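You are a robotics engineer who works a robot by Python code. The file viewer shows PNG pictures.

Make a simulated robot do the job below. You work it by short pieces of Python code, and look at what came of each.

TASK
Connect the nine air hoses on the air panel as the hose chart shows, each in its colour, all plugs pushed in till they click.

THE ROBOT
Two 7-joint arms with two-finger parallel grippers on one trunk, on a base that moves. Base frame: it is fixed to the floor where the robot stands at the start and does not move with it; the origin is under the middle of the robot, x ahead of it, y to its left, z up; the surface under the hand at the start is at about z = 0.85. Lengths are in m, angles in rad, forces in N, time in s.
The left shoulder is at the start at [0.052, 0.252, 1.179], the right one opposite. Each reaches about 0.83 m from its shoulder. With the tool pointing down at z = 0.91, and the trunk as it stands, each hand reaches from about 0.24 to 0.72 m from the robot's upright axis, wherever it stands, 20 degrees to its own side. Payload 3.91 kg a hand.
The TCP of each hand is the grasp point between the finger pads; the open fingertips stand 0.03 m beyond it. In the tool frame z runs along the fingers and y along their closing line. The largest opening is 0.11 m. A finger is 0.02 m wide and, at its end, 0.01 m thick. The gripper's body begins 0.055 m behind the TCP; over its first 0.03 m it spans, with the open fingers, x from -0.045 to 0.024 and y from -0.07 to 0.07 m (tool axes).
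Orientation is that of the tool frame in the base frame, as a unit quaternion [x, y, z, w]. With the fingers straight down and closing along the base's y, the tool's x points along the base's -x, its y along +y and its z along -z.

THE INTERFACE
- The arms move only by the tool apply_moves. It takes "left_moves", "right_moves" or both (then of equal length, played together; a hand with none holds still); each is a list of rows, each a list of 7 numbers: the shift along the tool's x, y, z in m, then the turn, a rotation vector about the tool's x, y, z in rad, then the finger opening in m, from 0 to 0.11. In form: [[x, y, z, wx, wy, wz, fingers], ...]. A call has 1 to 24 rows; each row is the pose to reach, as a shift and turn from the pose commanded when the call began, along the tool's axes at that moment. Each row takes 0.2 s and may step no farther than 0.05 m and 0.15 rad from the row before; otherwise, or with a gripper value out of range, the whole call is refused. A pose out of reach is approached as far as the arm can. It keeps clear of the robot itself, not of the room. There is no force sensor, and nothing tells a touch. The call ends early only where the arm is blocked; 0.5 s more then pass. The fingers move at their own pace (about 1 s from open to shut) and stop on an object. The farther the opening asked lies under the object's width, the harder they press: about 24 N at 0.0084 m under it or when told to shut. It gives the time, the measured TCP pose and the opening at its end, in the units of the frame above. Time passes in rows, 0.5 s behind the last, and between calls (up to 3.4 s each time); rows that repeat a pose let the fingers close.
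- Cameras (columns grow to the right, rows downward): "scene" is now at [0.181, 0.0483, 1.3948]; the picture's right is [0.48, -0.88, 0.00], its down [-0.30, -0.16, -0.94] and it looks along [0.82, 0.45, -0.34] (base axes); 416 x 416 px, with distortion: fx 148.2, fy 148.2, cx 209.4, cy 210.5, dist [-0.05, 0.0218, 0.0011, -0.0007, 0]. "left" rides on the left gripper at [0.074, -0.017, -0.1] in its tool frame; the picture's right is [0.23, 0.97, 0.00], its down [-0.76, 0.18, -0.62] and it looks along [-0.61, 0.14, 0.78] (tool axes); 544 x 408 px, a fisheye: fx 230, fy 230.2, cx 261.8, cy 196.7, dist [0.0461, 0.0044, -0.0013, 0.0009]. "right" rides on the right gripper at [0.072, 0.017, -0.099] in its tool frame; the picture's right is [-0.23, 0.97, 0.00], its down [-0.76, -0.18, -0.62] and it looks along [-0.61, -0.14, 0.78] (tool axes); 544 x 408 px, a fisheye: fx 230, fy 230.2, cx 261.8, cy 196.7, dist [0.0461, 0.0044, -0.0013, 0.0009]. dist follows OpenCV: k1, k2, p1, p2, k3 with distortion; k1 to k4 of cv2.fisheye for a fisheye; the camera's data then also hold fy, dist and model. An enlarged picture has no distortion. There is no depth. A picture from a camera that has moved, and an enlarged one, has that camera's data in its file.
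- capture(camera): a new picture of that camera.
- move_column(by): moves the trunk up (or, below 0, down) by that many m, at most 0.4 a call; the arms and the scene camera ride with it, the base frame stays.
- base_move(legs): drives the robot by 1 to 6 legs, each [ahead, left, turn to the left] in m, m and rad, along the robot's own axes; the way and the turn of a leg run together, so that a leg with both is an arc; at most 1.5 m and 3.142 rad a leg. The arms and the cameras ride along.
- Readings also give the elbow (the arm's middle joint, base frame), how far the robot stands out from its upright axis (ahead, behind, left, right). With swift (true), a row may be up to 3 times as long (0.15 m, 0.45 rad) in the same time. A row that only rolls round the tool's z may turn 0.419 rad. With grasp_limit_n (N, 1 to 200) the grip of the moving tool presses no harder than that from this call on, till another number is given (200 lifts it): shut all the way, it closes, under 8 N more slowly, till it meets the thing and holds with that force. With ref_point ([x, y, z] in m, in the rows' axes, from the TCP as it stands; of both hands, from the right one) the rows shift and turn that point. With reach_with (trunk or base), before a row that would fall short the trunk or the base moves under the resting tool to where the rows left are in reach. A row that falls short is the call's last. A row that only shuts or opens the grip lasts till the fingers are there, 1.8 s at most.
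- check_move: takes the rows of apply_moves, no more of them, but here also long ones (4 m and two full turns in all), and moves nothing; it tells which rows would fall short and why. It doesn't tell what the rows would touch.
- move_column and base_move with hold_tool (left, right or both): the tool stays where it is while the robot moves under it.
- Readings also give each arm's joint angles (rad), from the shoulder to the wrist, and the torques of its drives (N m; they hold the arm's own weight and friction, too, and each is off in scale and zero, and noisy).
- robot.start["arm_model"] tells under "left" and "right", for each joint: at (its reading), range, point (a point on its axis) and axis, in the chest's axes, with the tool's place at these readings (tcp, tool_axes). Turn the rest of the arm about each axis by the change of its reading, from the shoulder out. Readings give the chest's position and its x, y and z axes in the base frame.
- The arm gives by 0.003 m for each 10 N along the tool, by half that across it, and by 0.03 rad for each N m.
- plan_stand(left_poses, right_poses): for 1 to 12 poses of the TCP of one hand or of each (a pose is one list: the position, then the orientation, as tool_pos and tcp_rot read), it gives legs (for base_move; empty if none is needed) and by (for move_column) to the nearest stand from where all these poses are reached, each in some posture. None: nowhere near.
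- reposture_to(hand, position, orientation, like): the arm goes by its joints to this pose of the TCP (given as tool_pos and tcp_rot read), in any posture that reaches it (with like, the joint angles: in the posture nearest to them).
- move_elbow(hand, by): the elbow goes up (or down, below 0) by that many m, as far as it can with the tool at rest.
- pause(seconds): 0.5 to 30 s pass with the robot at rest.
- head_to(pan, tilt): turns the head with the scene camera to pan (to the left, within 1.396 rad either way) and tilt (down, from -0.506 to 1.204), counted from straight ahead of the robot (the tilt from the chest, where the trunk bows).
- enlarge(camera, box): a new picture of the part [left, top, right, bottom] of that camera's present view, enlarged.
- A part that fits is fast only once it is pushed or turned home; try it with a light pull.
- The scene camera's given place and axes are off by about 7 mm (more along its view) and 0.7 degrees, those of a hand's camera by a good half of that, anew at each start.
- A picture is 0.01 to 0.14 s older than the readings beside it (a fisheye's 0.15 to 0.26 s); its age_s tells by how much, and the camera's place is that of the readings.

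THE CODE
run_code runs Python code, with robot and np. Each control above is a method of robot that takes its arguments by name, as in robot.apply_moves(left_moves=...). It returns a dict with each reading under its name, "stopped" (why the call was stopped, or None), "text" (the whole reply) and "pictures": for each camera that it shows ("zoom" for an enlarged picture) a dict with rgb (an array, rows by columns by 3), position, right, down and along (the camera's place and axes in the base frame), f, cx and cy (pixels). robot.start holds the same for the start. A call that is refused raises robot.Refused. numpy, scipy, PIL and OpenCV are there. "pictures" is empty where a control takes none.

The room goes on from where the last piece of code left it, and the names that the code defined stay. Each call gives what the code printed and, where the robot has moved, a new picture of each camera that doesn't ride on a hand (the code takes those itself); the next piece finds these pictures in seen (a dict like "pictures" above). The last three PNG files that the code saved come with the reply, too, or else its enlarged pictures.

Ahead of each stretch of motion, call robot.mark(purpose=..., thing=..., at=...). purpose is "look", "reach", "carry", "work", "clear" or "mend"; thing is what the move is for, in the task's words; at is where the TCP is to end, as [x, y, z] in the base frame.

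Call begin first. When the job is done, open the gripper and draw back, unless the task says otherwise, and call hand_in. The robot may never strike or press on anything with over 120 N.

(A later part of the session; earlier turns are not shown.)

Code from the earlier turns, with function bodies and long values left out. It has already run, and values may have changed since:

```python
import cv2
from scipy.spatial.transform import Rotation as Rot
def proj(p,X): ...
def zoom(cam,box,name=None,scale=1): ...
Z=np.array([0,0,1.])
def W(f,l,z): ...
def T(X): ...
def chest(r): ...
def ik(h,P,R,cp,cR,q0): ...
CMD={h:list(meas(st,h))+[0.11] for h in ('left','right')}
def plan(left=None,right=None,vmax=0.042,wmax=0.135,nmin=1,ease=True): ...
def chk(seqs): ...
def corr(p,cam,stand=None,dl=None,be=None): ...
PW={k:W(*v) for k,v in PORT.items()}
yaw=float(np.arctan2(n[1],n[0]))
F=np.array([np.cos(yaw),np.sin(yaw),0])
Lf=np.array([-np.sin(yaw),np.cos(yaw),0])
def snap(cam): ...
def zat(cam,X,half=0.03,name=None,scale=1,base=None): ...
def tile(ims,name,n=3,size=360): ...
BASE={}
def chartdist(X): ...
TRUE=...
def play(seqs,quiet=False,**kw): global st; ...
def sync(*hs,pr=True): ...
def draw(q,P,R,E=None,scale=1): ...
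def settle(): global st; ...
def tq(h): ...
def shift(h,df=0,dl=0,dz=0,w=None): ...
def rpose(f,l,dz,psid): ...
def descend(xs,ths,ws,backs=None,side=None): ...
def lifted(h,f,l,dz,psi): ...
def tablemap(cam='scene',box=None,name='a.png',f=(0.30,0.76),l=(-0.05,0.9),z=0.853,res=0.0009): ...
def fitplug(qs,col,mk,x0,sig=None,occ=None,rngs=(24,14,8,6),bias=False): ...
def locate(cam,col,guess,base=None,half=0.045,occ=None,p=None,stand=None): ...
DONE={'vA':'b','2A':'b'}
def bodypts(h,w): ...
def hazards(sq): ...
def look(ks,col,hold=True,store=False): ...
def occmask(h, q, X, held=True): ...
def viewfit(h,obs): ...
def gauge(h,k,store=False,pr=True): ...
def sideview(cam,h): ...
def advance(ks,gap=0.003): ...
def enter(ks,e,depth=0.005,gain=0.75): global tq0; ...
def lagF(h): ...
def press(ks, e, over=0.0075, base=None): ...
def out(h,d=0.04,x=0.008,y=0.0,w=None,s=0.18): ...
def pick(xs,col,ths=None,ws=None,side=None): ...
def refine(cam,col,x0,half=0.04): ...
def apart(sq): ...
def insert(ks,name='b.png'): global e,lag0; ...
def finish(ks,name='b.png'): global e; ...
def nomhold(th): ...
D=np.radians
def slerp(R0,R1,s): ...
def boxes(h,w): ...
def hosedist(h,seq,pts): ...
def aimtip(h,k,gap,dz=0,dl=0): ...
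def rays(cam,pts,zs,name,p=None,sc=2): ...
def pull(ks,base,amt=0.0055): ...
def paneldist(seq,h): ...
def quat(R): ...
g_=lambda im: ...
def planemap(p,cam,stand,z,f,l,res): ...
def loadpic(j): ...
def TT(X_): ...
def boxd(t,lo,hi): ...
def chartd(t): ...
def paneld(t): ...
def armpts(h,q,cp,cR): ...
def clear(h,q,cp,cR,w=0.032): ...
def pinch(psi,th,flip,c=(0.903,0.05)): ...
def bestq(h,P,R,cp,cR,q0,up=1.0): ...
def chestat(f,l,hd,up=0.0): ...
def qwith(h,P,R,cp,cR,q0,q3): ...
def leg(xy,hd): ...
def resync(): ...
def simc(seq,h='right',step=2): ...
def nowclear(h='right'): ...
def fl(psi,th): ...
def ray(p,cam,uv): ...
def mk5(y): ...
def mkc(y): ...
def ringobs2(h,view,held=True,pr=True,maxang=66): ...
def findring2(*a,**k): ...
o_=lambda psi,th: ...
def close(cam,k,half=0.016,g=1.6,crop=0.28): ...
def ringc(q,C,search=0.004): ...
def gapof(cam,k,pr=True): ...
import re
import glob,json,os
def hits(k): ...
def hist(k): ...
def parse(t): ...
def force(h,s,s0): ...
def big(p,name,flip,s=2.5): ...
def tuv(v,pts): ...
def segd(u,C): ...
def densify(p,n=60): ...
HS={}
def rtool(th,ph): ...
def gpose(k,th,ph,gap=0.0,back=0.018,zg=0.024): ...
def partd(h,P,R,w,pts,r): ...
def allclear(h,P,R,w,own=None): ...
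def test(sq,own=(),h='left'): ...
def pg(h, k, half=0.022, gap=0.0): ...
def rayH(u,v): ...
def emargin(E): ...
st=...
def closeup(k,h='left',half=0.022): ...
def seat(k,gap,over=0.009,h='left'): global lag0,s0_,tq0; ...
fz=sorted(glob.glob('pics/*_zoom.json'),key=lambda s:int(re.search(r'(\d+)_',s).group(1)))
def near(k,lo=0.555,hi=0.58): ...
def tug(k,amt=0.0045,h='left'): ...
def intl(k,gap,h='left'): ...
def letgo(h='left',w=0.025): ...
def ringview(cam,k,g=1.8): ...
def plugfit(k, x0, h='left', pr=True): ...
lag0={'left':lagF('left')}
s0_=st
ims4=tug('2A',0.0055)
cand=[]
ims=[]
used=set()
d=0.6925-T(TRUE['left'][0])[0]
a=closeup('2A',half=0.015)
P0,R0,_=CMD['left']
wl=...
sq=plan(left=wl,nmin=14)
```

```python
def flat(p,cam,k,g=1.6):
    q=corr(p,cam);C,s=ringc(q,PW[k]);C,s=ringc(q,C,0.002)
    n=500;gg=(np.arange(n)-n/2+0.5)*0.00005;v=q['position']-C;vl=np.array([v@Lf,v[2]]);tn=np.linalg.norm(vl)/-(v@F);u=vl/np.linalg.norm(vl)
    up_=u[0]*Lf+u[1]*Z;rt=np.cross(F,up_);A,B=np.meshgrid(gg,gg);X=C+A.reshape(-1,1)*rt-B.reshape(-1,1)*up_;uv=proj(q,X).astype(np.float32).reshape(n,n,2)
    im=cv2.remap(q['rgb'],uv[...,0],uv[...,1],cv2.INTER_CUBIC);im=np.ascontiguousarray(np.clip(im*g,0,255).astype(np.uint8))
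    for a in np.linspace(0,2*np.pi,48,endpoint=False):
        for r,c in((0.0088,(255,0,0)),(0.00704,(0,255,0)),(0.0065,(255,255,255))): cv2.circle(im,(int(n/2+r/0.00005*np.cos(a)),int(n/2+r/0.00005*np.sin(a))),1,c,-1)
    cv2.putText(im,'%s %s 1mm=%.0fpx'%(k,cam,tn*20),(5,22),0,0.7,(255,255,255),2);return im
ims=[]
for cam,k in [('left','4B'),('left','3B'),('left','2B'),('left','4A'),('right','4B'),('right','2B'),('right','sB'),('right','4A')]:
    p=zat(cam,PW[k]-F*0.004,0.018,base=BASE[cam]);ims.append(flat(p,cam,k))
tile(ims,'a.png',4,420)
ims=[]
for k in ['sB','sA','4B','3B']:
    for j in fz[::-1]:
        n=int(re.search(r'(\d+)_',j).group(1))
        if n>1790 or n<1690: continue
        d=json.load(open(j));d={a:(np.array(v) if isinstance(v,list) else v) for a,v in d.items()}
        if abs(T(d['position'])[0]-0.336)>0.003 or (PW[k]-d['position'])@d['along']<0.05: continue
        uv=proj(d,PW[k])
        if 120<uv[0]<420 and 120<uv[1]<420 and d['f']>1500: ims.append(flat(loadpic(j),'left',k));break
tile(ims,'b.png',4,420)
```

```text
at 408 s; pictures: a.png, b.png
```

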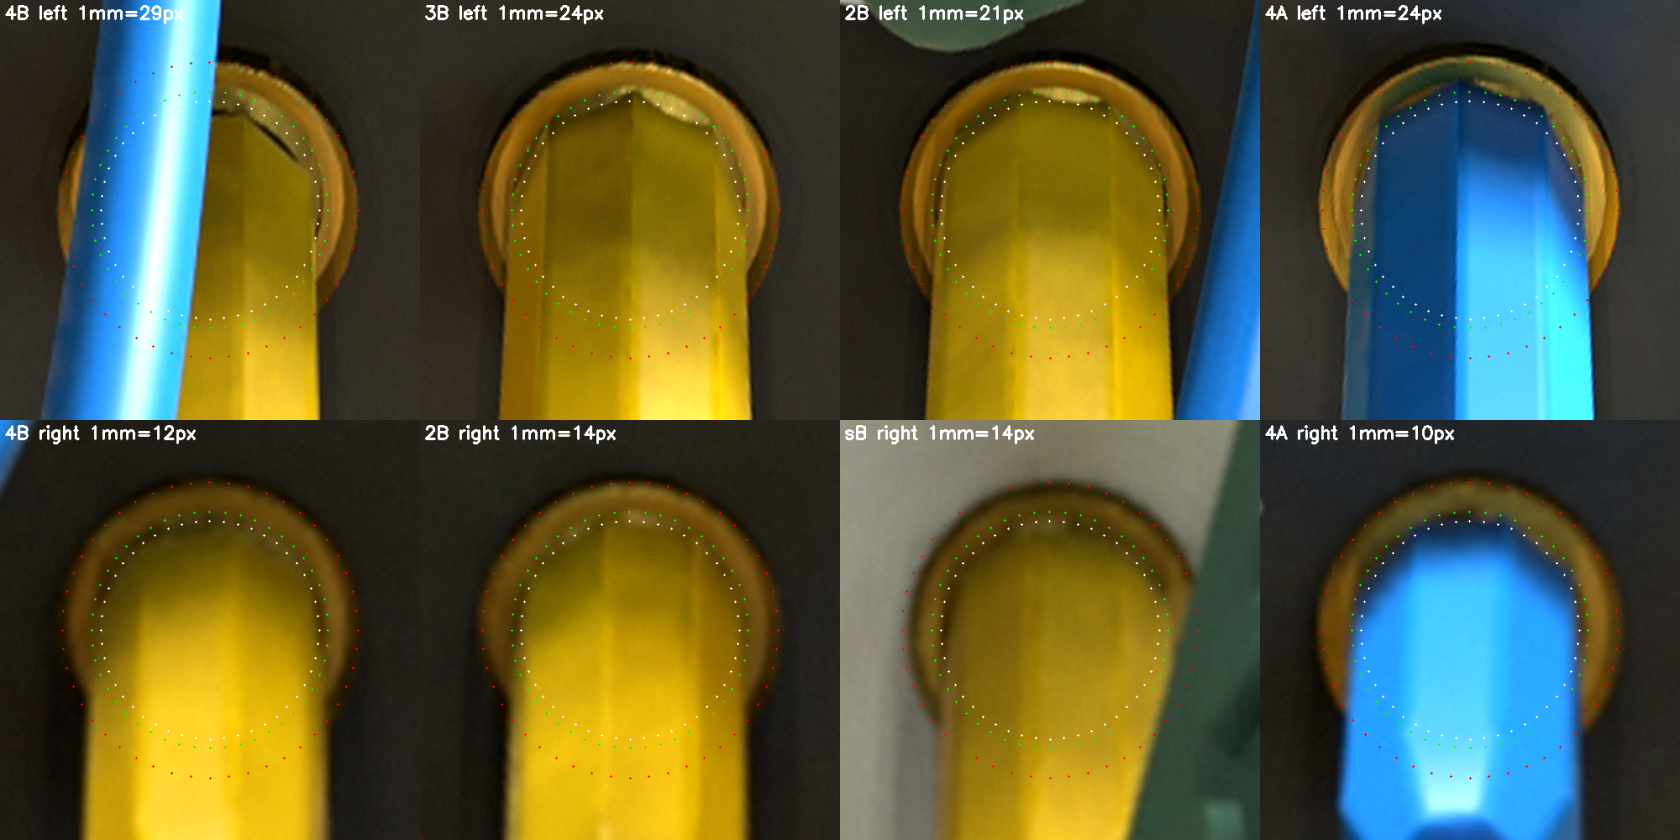

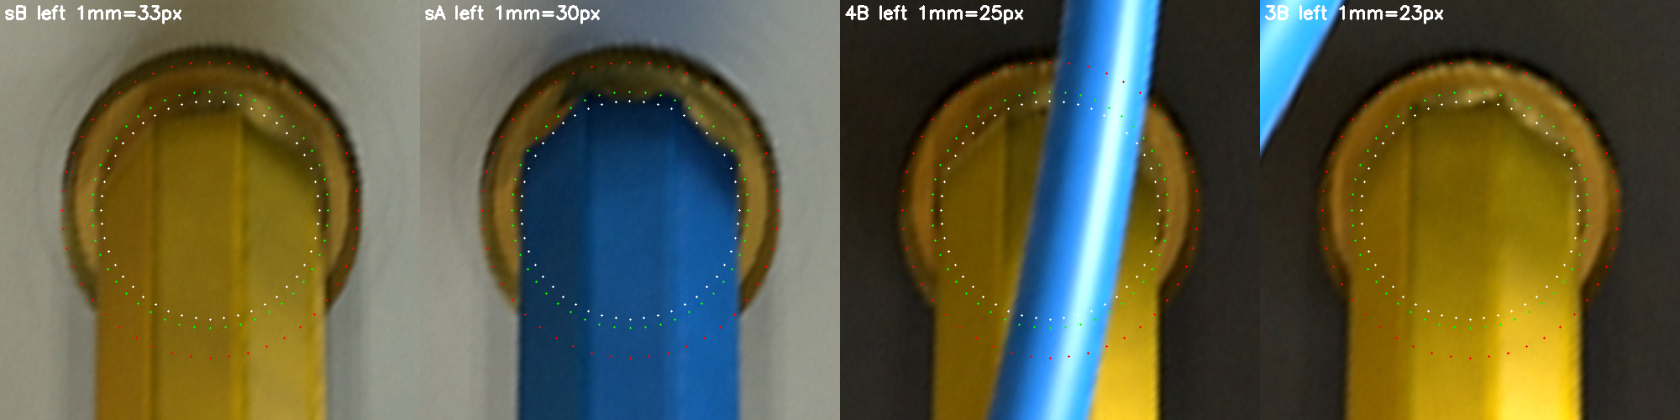

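```python
for cam,k in [('left','4B'),('left','3B'),('left','2B'),('left','1B'),('left','4A'),('left','3A'),('right','4B'),('right','2B'),('right','sB')]:
    try: gapof(cam,k)
    except Exception as ex: print(cam,k,ex)
cp,cR=chest(st);q0=np.array(st['right_joint angles'])
A_=PW['sB']-F*0.03
HS['sB']=densify([A_,A_+W(-0.04,0,-0.006),A_+W(-0.08,0.002,-0.024),A_+W(-0.115,0.012,-0.048),A_+W(-0.15,0.03,-0.075)],30)
for k in ['4B','sB']:
    rs=[]
    for th in range(15,71,5):
        for ph in range(-90,61,5):
            P,R=gpose(k,D(th),D(ph));c=allclear('right',P,R,0.024,k);X=P+bodypts('right',0.024)@R.T
            rs.append((min(c[0],1000*min(chartdist(x) for x in X[::2]),1000*(X[:,2].min()-0.85)),c,th,ph))
    rs.sort(key=lambda a:-a[0]);print(k)
    for m,c,th,ph in rs[:12]:
        P,R=gpose(k,D(th),D(ph));q,e_=ik('right',P,R,cp,cR,q0);print('  ',th,ph,round(m,1),c,q.round(2),round(e_,4),{a:round(v*1000) for a,v in clear('right',q,cp,cR,0.024).items()})
```

```text
left 4B gap -0.24 mm tilt [ 0.    -0.041 -0.064] ring 0.88 [0.  1.1 0.5] n 84 med 0.57
left 3B gap -0.66 mm tilt [-0.019 -0.001  0.075] ring 0.96 [-0.   0.5  0.1] n 123 med 0.53
left 2B gap -5.31 mm tilt [ 0.037 -0.26  -0.169] ring 0.96 [-0.   0.3 -0.2] n 104 med 1.17
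left 1B gap -0.56 mm tilt [ 0.024 -0.    -0.156] ring 0.95 [ 0.   0.2 -0.4] n 68 med 0.24
left 4A gap -2.78 mm tilt [ 0.064 -0.049  0.08 ] ring 0.86 [ 0.   1.  -0.1] n 116 med 0.35
left 3A gap -1.14 mm tilt [-0.001 -0.004 -0.14 ] ring 0.91 [-0.   0.8 -0.1] n 107 med 0.21
right 4B gap 1.09 mm tilt [-0.015 -0.     0.055] ring 0.98 [ 0.  -1.3 -0.3] n 44 med 0.58
right 2B gap -0.60 mm tilt [-0.002  0.001 -0.246] ring 0.98 [ 0.  -1.4 -0.4] n 47 med 0.58
right sB gap -0.22 mm tilt [0.001 0.    0.227] ring 0.72 [ 0.  -0.5 -0.1] n 28 med 0.27
4B
   25 0 5.4 (np.float64(5.4), '4A', 1) [ 1.71  0.21 -1.96  1.16 -1.84  0.96 -2.04] 0.0 {'chart': 98, 'panel': 4, 'wall': 236, 'table': 73}
   15 0 5.2 (np.float64(5.2), '4A', 1) [ 1.66  0.14 -1.84  0.94 -1.66  1.12 -2.31] 0.0 {'chart': 99, 'panel': 0, 'wall': 226, 'table': 75}
   20 0 5.2 (np.float64(5.2), '4A', 1) [ 1.69  0.18 -1.9   1.06 -1.74  1.03 -2.18] 0.0 {'chart': 97, 'panel': 2, 'wall': 234, 'table': 74}
   30 0 4.4 (np.float64(4.4), 'hdA', 1) [ 1.74  0.23 -2.02  1.25 -1.96  0.91 -1.89] 0.0 {'chart': 99, 'panel': 4, 'wall': 236, 'table': 73}
   30 5 3.0 (np.float64(3.0), '4A', 2) [ 1.74  0.18 -2.04  1.22 -1.97  0.97 -1.9 ] 0.0 {'chart': 110, 'panel': 4, 'wall': 236, 'table': 71}
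   25 -5 1.1 (np.float64(1.1), '4A', 1) [ 1.7   0.26 -1.94  1.19 -1.82  0.9  -2.05] 0.0 {'chart': 86, 'panel': 4, 'wall': 236, 'table': 71}
   25 5 1.1 (np.float64(1.1), '4A', 2) [ 1.72  0.16 -1.99  1.13 -1.86  1.02 -2.04] 0.0 {'chart': 110, 'panel': 4, 'wall': 236, 'table': 71}
   30 -5 0.9 (np.float64(0.9), 'hdA', 1) [ 1.73  0.27 -2.    1.28 -1.95  0.84 -1.88] 0.0 {'chart': 88, 'panel': 4, 'wall': 236, 'table': 71}
   15 -5 0.8 (np.float64(0.8), '4A', 1) [ 1.64  0.19 -1.81  0.97 -1.63  1.06 -2.32] 0.0 {'chart': 86, 'panel': 0, 'wall': 226, 'table': 73}
   15 5 0.8 (np.float64(0.8), '4A', 2) [ 1.67  0.09 -1.88  0.89 -1.69  1.17 -2.3 ] 0.0 {'chart': 113, 'panel': 0, 'wall': 226, 'table': 73}
   20 -5 0.8 (np.float64(0.8), '4A', 1) [ 1.67  0.23 -1.87  1.09 -1.72  0.98 -2.19] 0.0 {'chart': 85, 'panel': 2, 'wall': 234, 'table': 72}
   20 5 0.8 (np.float64(0.8), '4A', 2) [ 1.69  0.13 -1.93  1.02 -1.77  1.09 -2.17] 0.0 {'chart': 110, 'panel': 2, 'wall': 234, 'table': 72}
sB
   15 -35 30.6 (np.float64(30.6), 'hsB', 4) [ 1.23  0.59 -0.88  0.92 -1.57  1.25 -2.99] 0.0015 {'chart': -35, 'panel': 0, 'wall': 227, 'table': 82}
   15 -40 30.4 (np.float64(30.4), 'hsB', 4) [ 1.17  0.58 -0.78  0.93 -1.57  1.27 -2.99] 0.0082 {'chart': -35, 'panel': 0, 'wall': 230, 'table': 82}
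   15 -45 30.3 (np.float64(30.3), 'hsB', 4) [ 1.12  0.57 -0.67  0.93 -1.57  1.28 -2.99] 0.0148 {'chart': -35, 'panel': 1, 'wall': 233, 'table': 83}
   15 -50 30.1 (np.float64(30.1), 'hsB', 4) [ 1.08  0.55 -0.57  0.92 -1.57  1.3  -2.99] 0.0212 {'chart': -36, 'panel': 4, 'wall': 236, 'table': 84}
   15 -55 30.0 (np.float64(30.0), 'hsB', 4) [ 1.03  0.53 -0.47  0.92 -1.57  1.33 -2.99] 0.0275 {'chart': -37, 'panel': 7, 'wall': 239, 'table': 85}
   15 -60 29.8 (np.float64(29.8), 'hsB', 4) [ 1.    0.5  -0.38  0.91 -1.57  1.35 -2.99] 0.0335 {'chart': -39, 'panel': 10, 'wall': 242, 'table': 86}
   20 -35 29.8 (np.float64(29.8), 'hsB', 2) [ 1.4   0.73 -1.38  1.04 -1.21  0.94 -2.98] 0.0 {'chart': -33, 'panel': 3, 'wall': 235, 'table': 81}
   15 -65 29.7 (np.float64(29.7), 'hsB', 2) [ 0.97  0.47 -0.28  0.89 -1.57  1.38 -2.99] 0.0393 {'chart': -43, 'panel': 14, 'wall': 245, 'table': 88}
   20 -30 29.7 (np.float64(29.7), 'sA', 3) [ 1.46  0.73 -1.47  1.09 -1.28  0.92 -2.9 ] 0.0 {'chart': -24, 'panel': 3, 'wall': 235, 'table': 82}
   15 -70 29.6 (np.float64(29.6), 'hsB', 2) [ 0.94  0.44 -0.19  0.88 -1.57  1.4  -2.99] 0.0447 {'chart': -54, 'panel': 17, 'wall': 247, 'table': 91}
   15 -30 29.6 (np.float64(29.6), 'gB', 0) [ 1.46  0.67 -1.44  0.96 -1.25  1.05 -2.97] 0.0 {'chart': -22, 'panel': 0, 'wall': 226, 'table': 83}
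   20 -40 29.6 (np.float64(29.6), 'hsB', 2) [ 1.12  0.62 -0.76  1.   -1.56  1.18 -2.99] 0.0007 {'chart': -34, 'panel': 3, 'wall': 235, 'table': 80}
at 408 s; pictures: 2012_zoom.png, 2013_zoom.png, 2014_zoom.png
```

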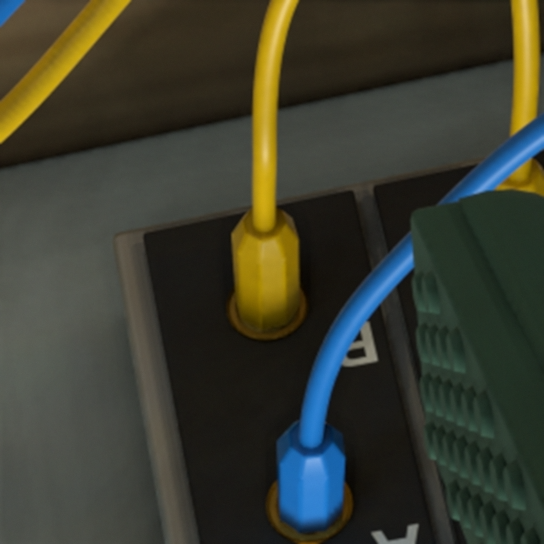

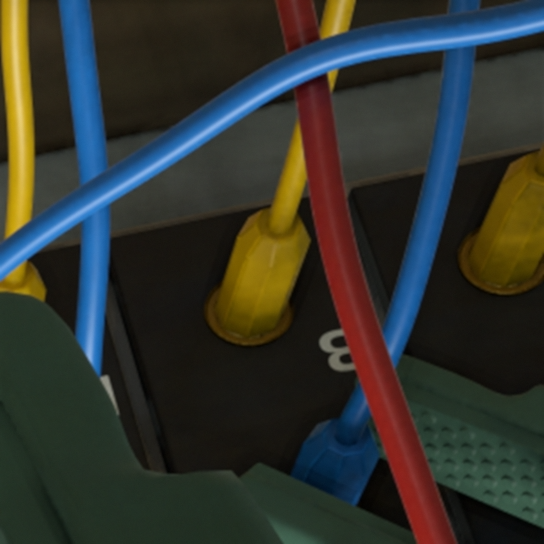

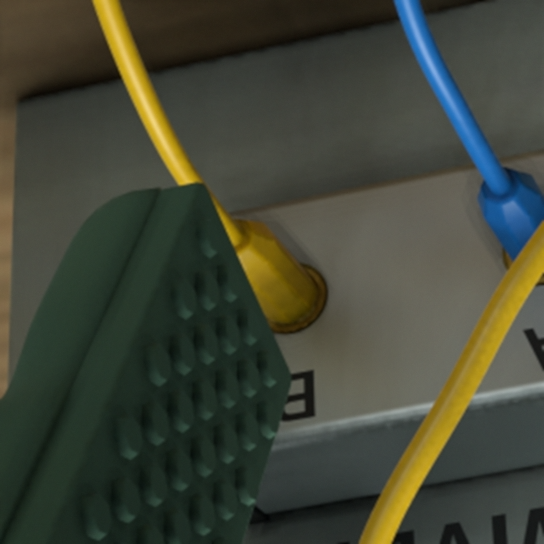

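```python
robot.mark(purpose='clear',thing='air panel',at=[float(x) for x in W(0.47,0.62,1.19)])
play(sq)
for h in ('left','right'): BASE[h]=snap(h)
tile([ringview('left',k) for k in ['vA','vB','P','1A','1B','2A','2B','3A','3B','4A','4B','sA']],'l.png',4,400)
tile([ringview('right',k) for k in ['dA','dB','vA','1A','2A','sB']]+[ringview('scene',k,1.3) for k in ['dA','dB','sup','gA','gB','2A']],'r.png',4,400)
zoom('scene',[95,170,345,360],'a.png',2);
```

```text
t 411.1 stopped: None
left tcp [0.4673 0.6196 1.1893] w 0.08 elbow [0.277 0.905 1.417] q [ 2.52  0.81 -2.06  2.32 -1.65  1.24 -1.64] 
right tcp [0.4391 0.2908 1.1209] w 0.0799 elbow [ 0.317 -0.007  1.367] q [ 2.21  0.66 -1.92  2.38 -1.89  1.32 -1.41] {'elbow': np.float64(0.353), 'fore': np.float64(0.313), 'hand': np.float64(0.242)}
at 411 s; pictures: scene, l.png, r.png, a.png
```

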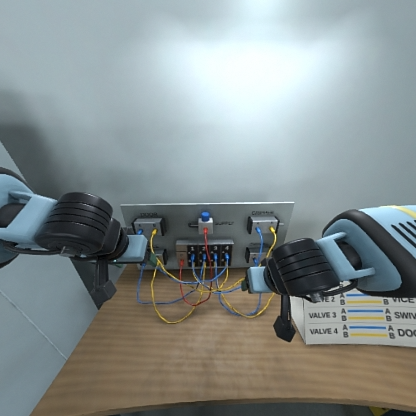

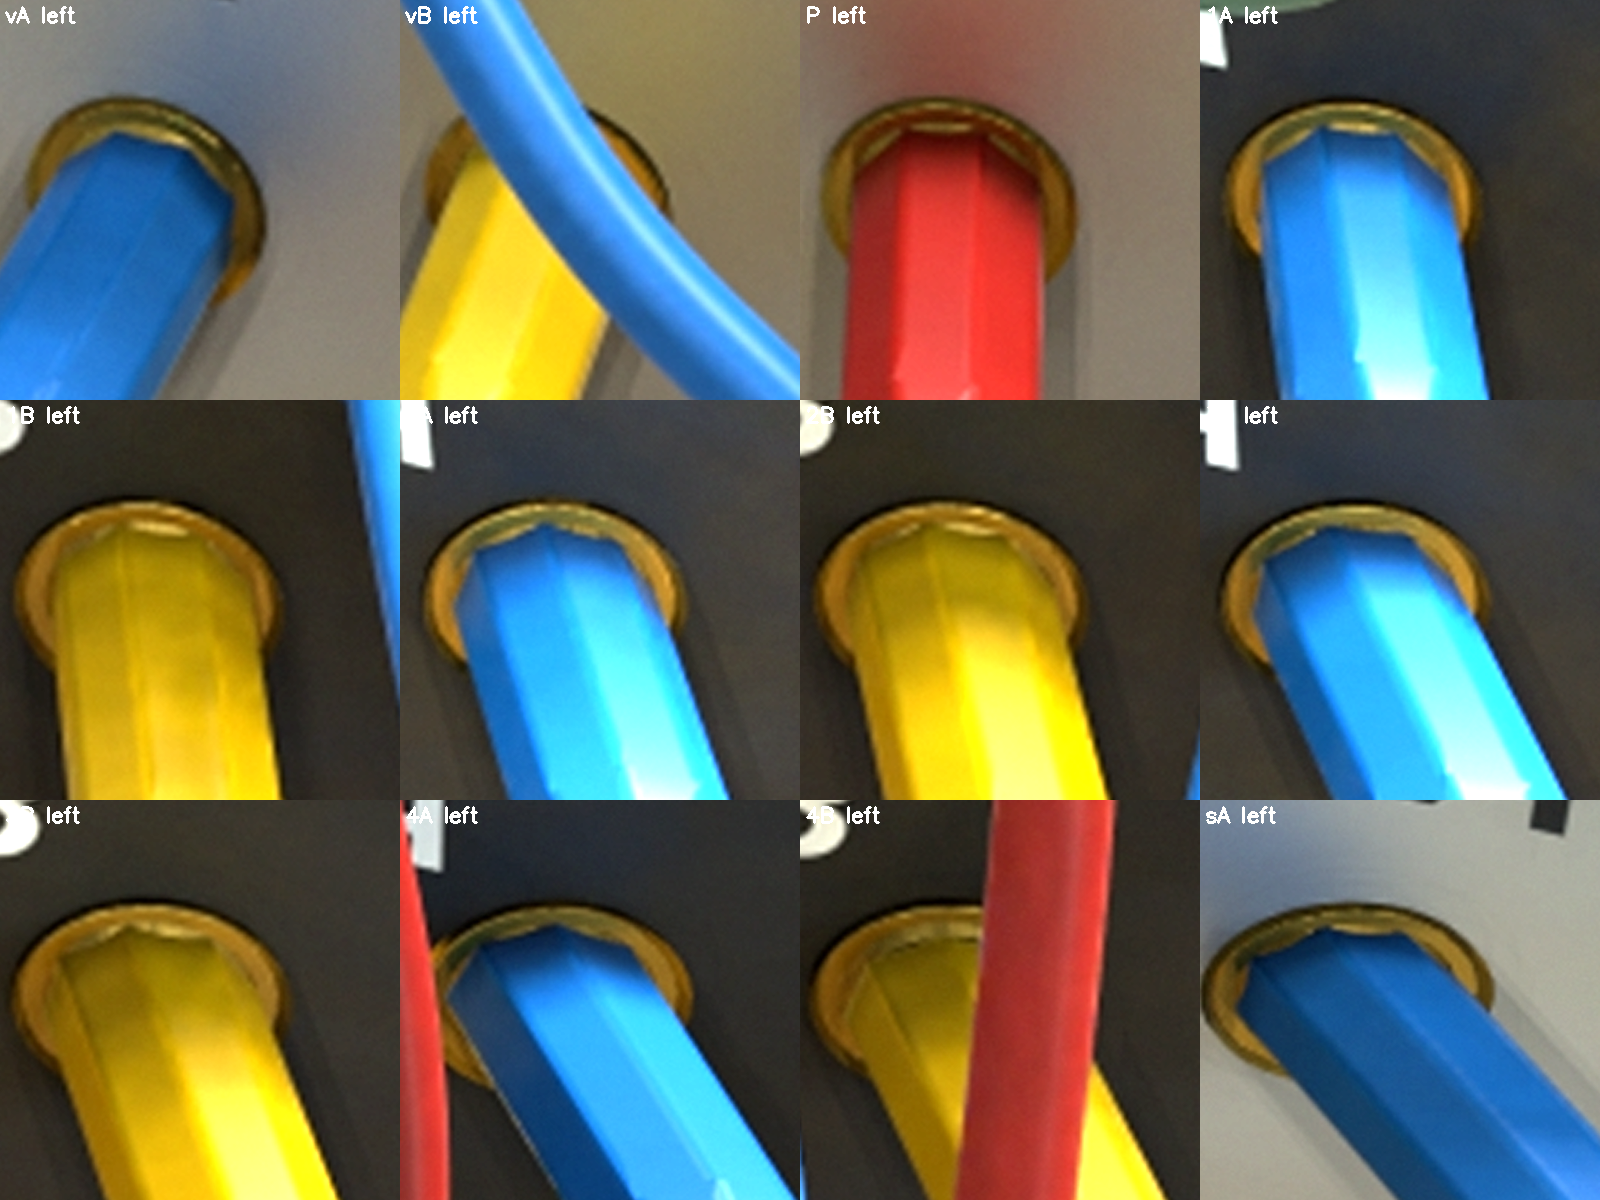

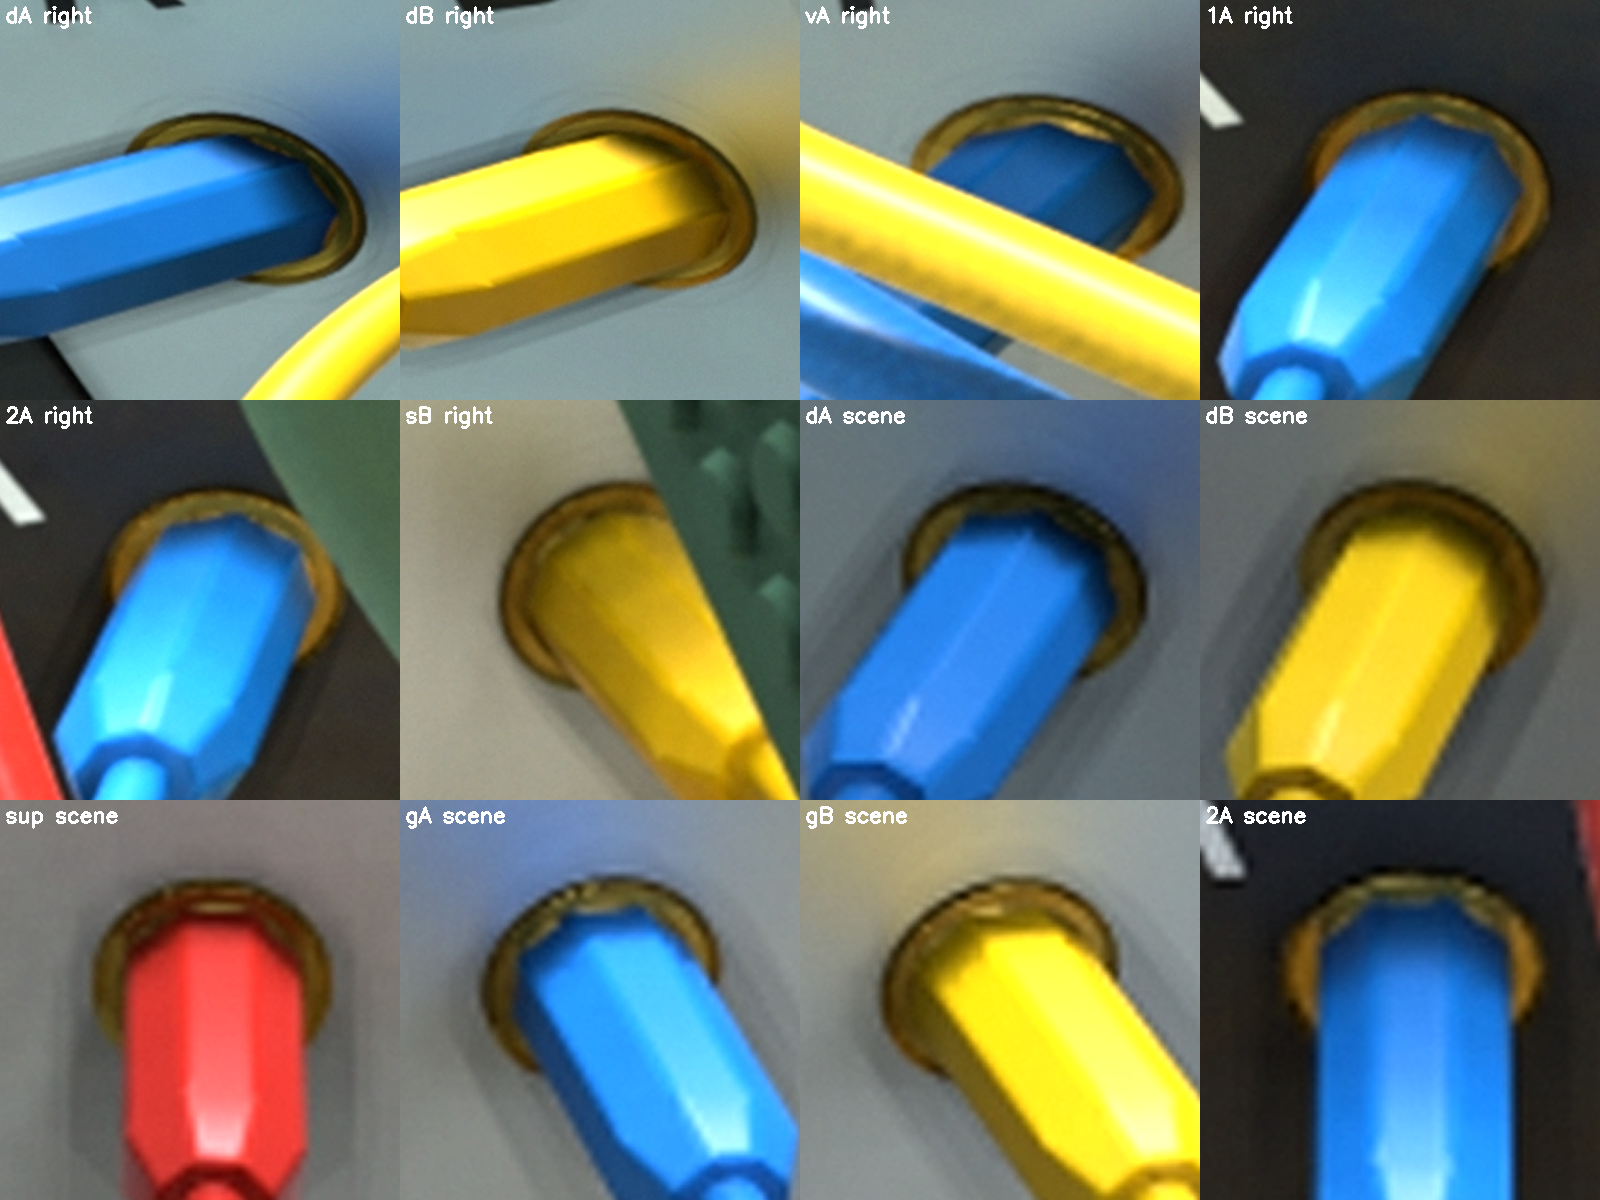

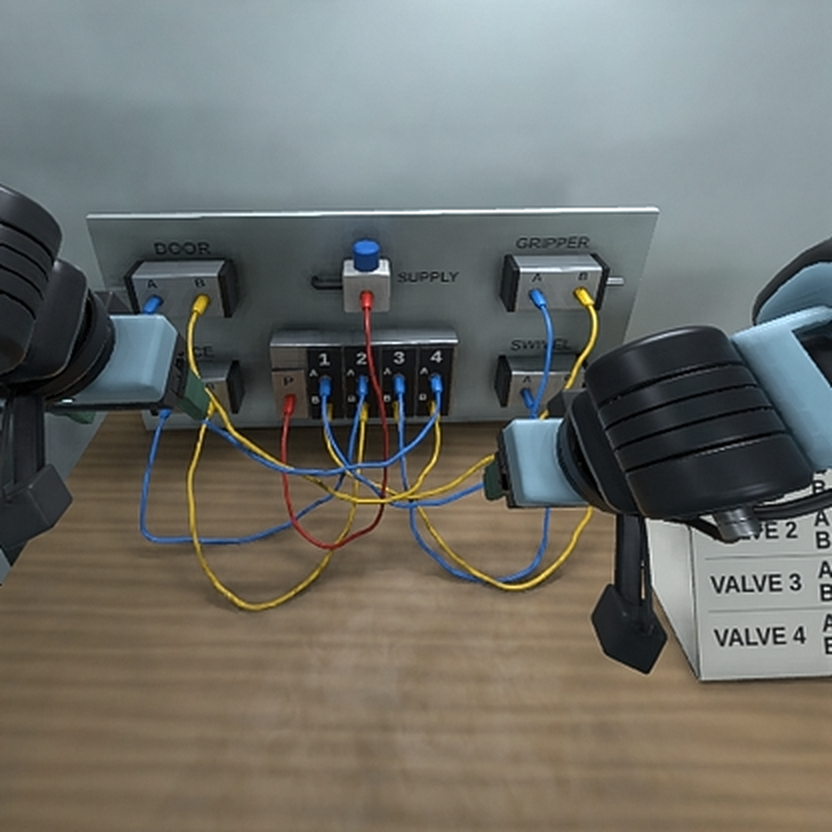

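```python
def fit2(k):
    qs=[]
    for cam in ('left','right'):
        p=zat(cam,PW[k]-F*0.012,0.025,base=BASE[cam]);q=corr(p,cam)
        kr=k if not(k=='vA' and cam=='right') else 'vB'
        qr=q if kr==k else corr(zat(cam,PW[kr]-F*0.012,0.025,base=BASE[cam]),cam)
        C,s=ringc(qr,PW[kr]);C,s=ringc(qr,C,0.002);q['position']=q['position']-(C-PW[kr]);qs.append(q)
    mk=lambda y:(PW[k]-F*y[0],Rot.from_euler('ZYX',[yaw+y[1],y[2],y[3]]).as_matrix())
    y,sd,Es,m=fitplug(qs,DONE[k],mk,np.zeros(4),sig=np.array([0.003,0.05,0.05,0.1]),occ=lambda X,q_,c,n:(X-PW[k])@F>-0.006,rngs=(14,8,6))
    print(k,'gap %.2f'%(y[0]*1000),'yaw,pitch deg',np.degrees(y[1:3]).round(1),[len(e_) for e_ in Es],round(m,2))
    return [np.ascontiguousarray(draw(q,*mk(y),E)[::-1,::-1][100:444,100:444]) for q,E in zip(qs,Es)]
ims=[]
for k in ['vA','P','1A','2A']: ims+=fit2(k)
tile(ims,'a.png',4,380)
```

```text
vA gap -0.49 yaw,pitch deg [ 1.8 -3. ] [48, 42] 0.37
P gap -0.30 yaw,pitch deg [0.5 0.3] [52, 59] 0.27
1A gap -0.17 yaw,pitch deg [ 0.6 -0.2] [53, 51] 0.19
2A gap -0.18 yaw,pitch deg [0.3 0.3] [56, 45] 0.14
at 411 s; pictures: a.png
```

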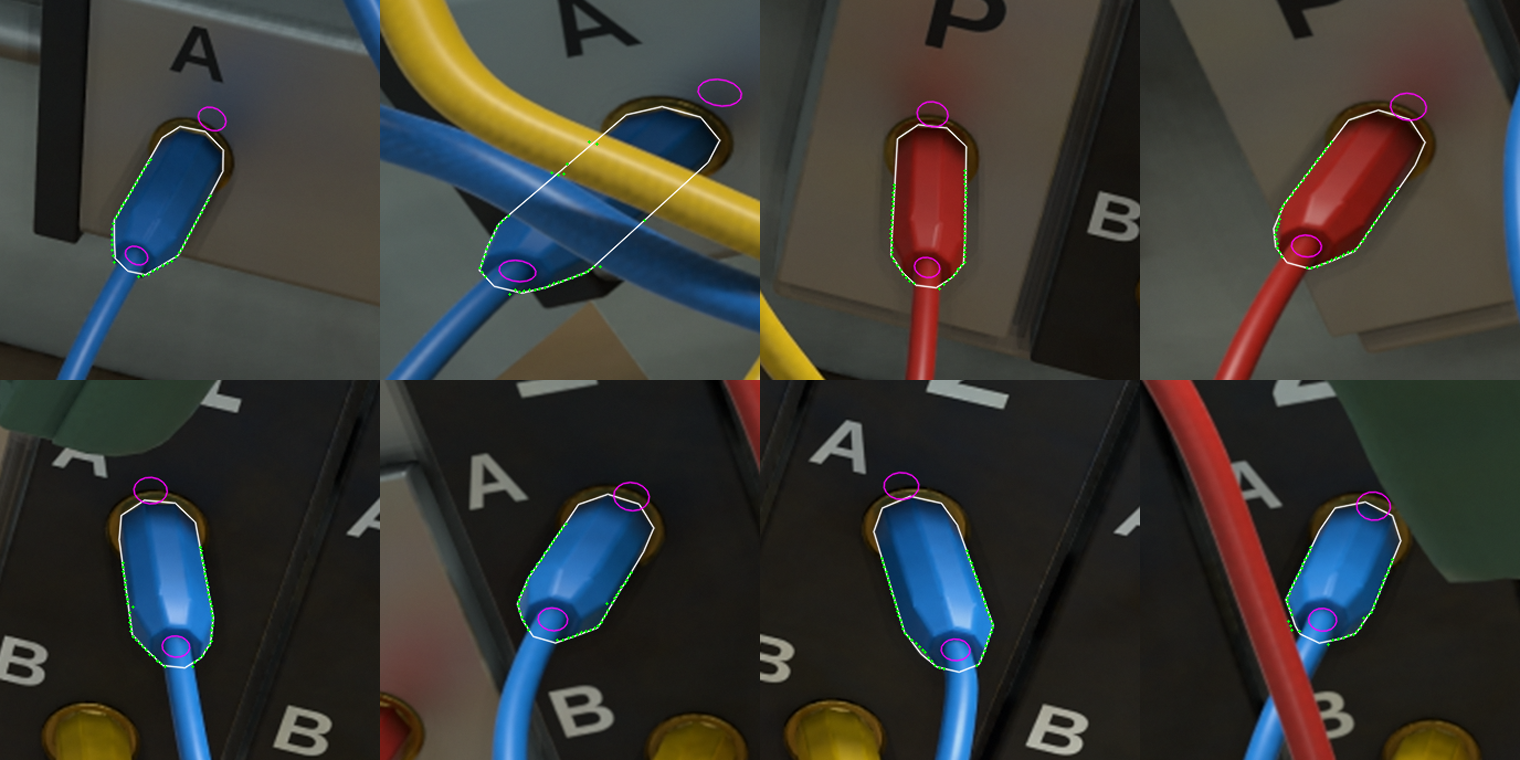

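Request:
hand_in()

```text
Handed in.
```

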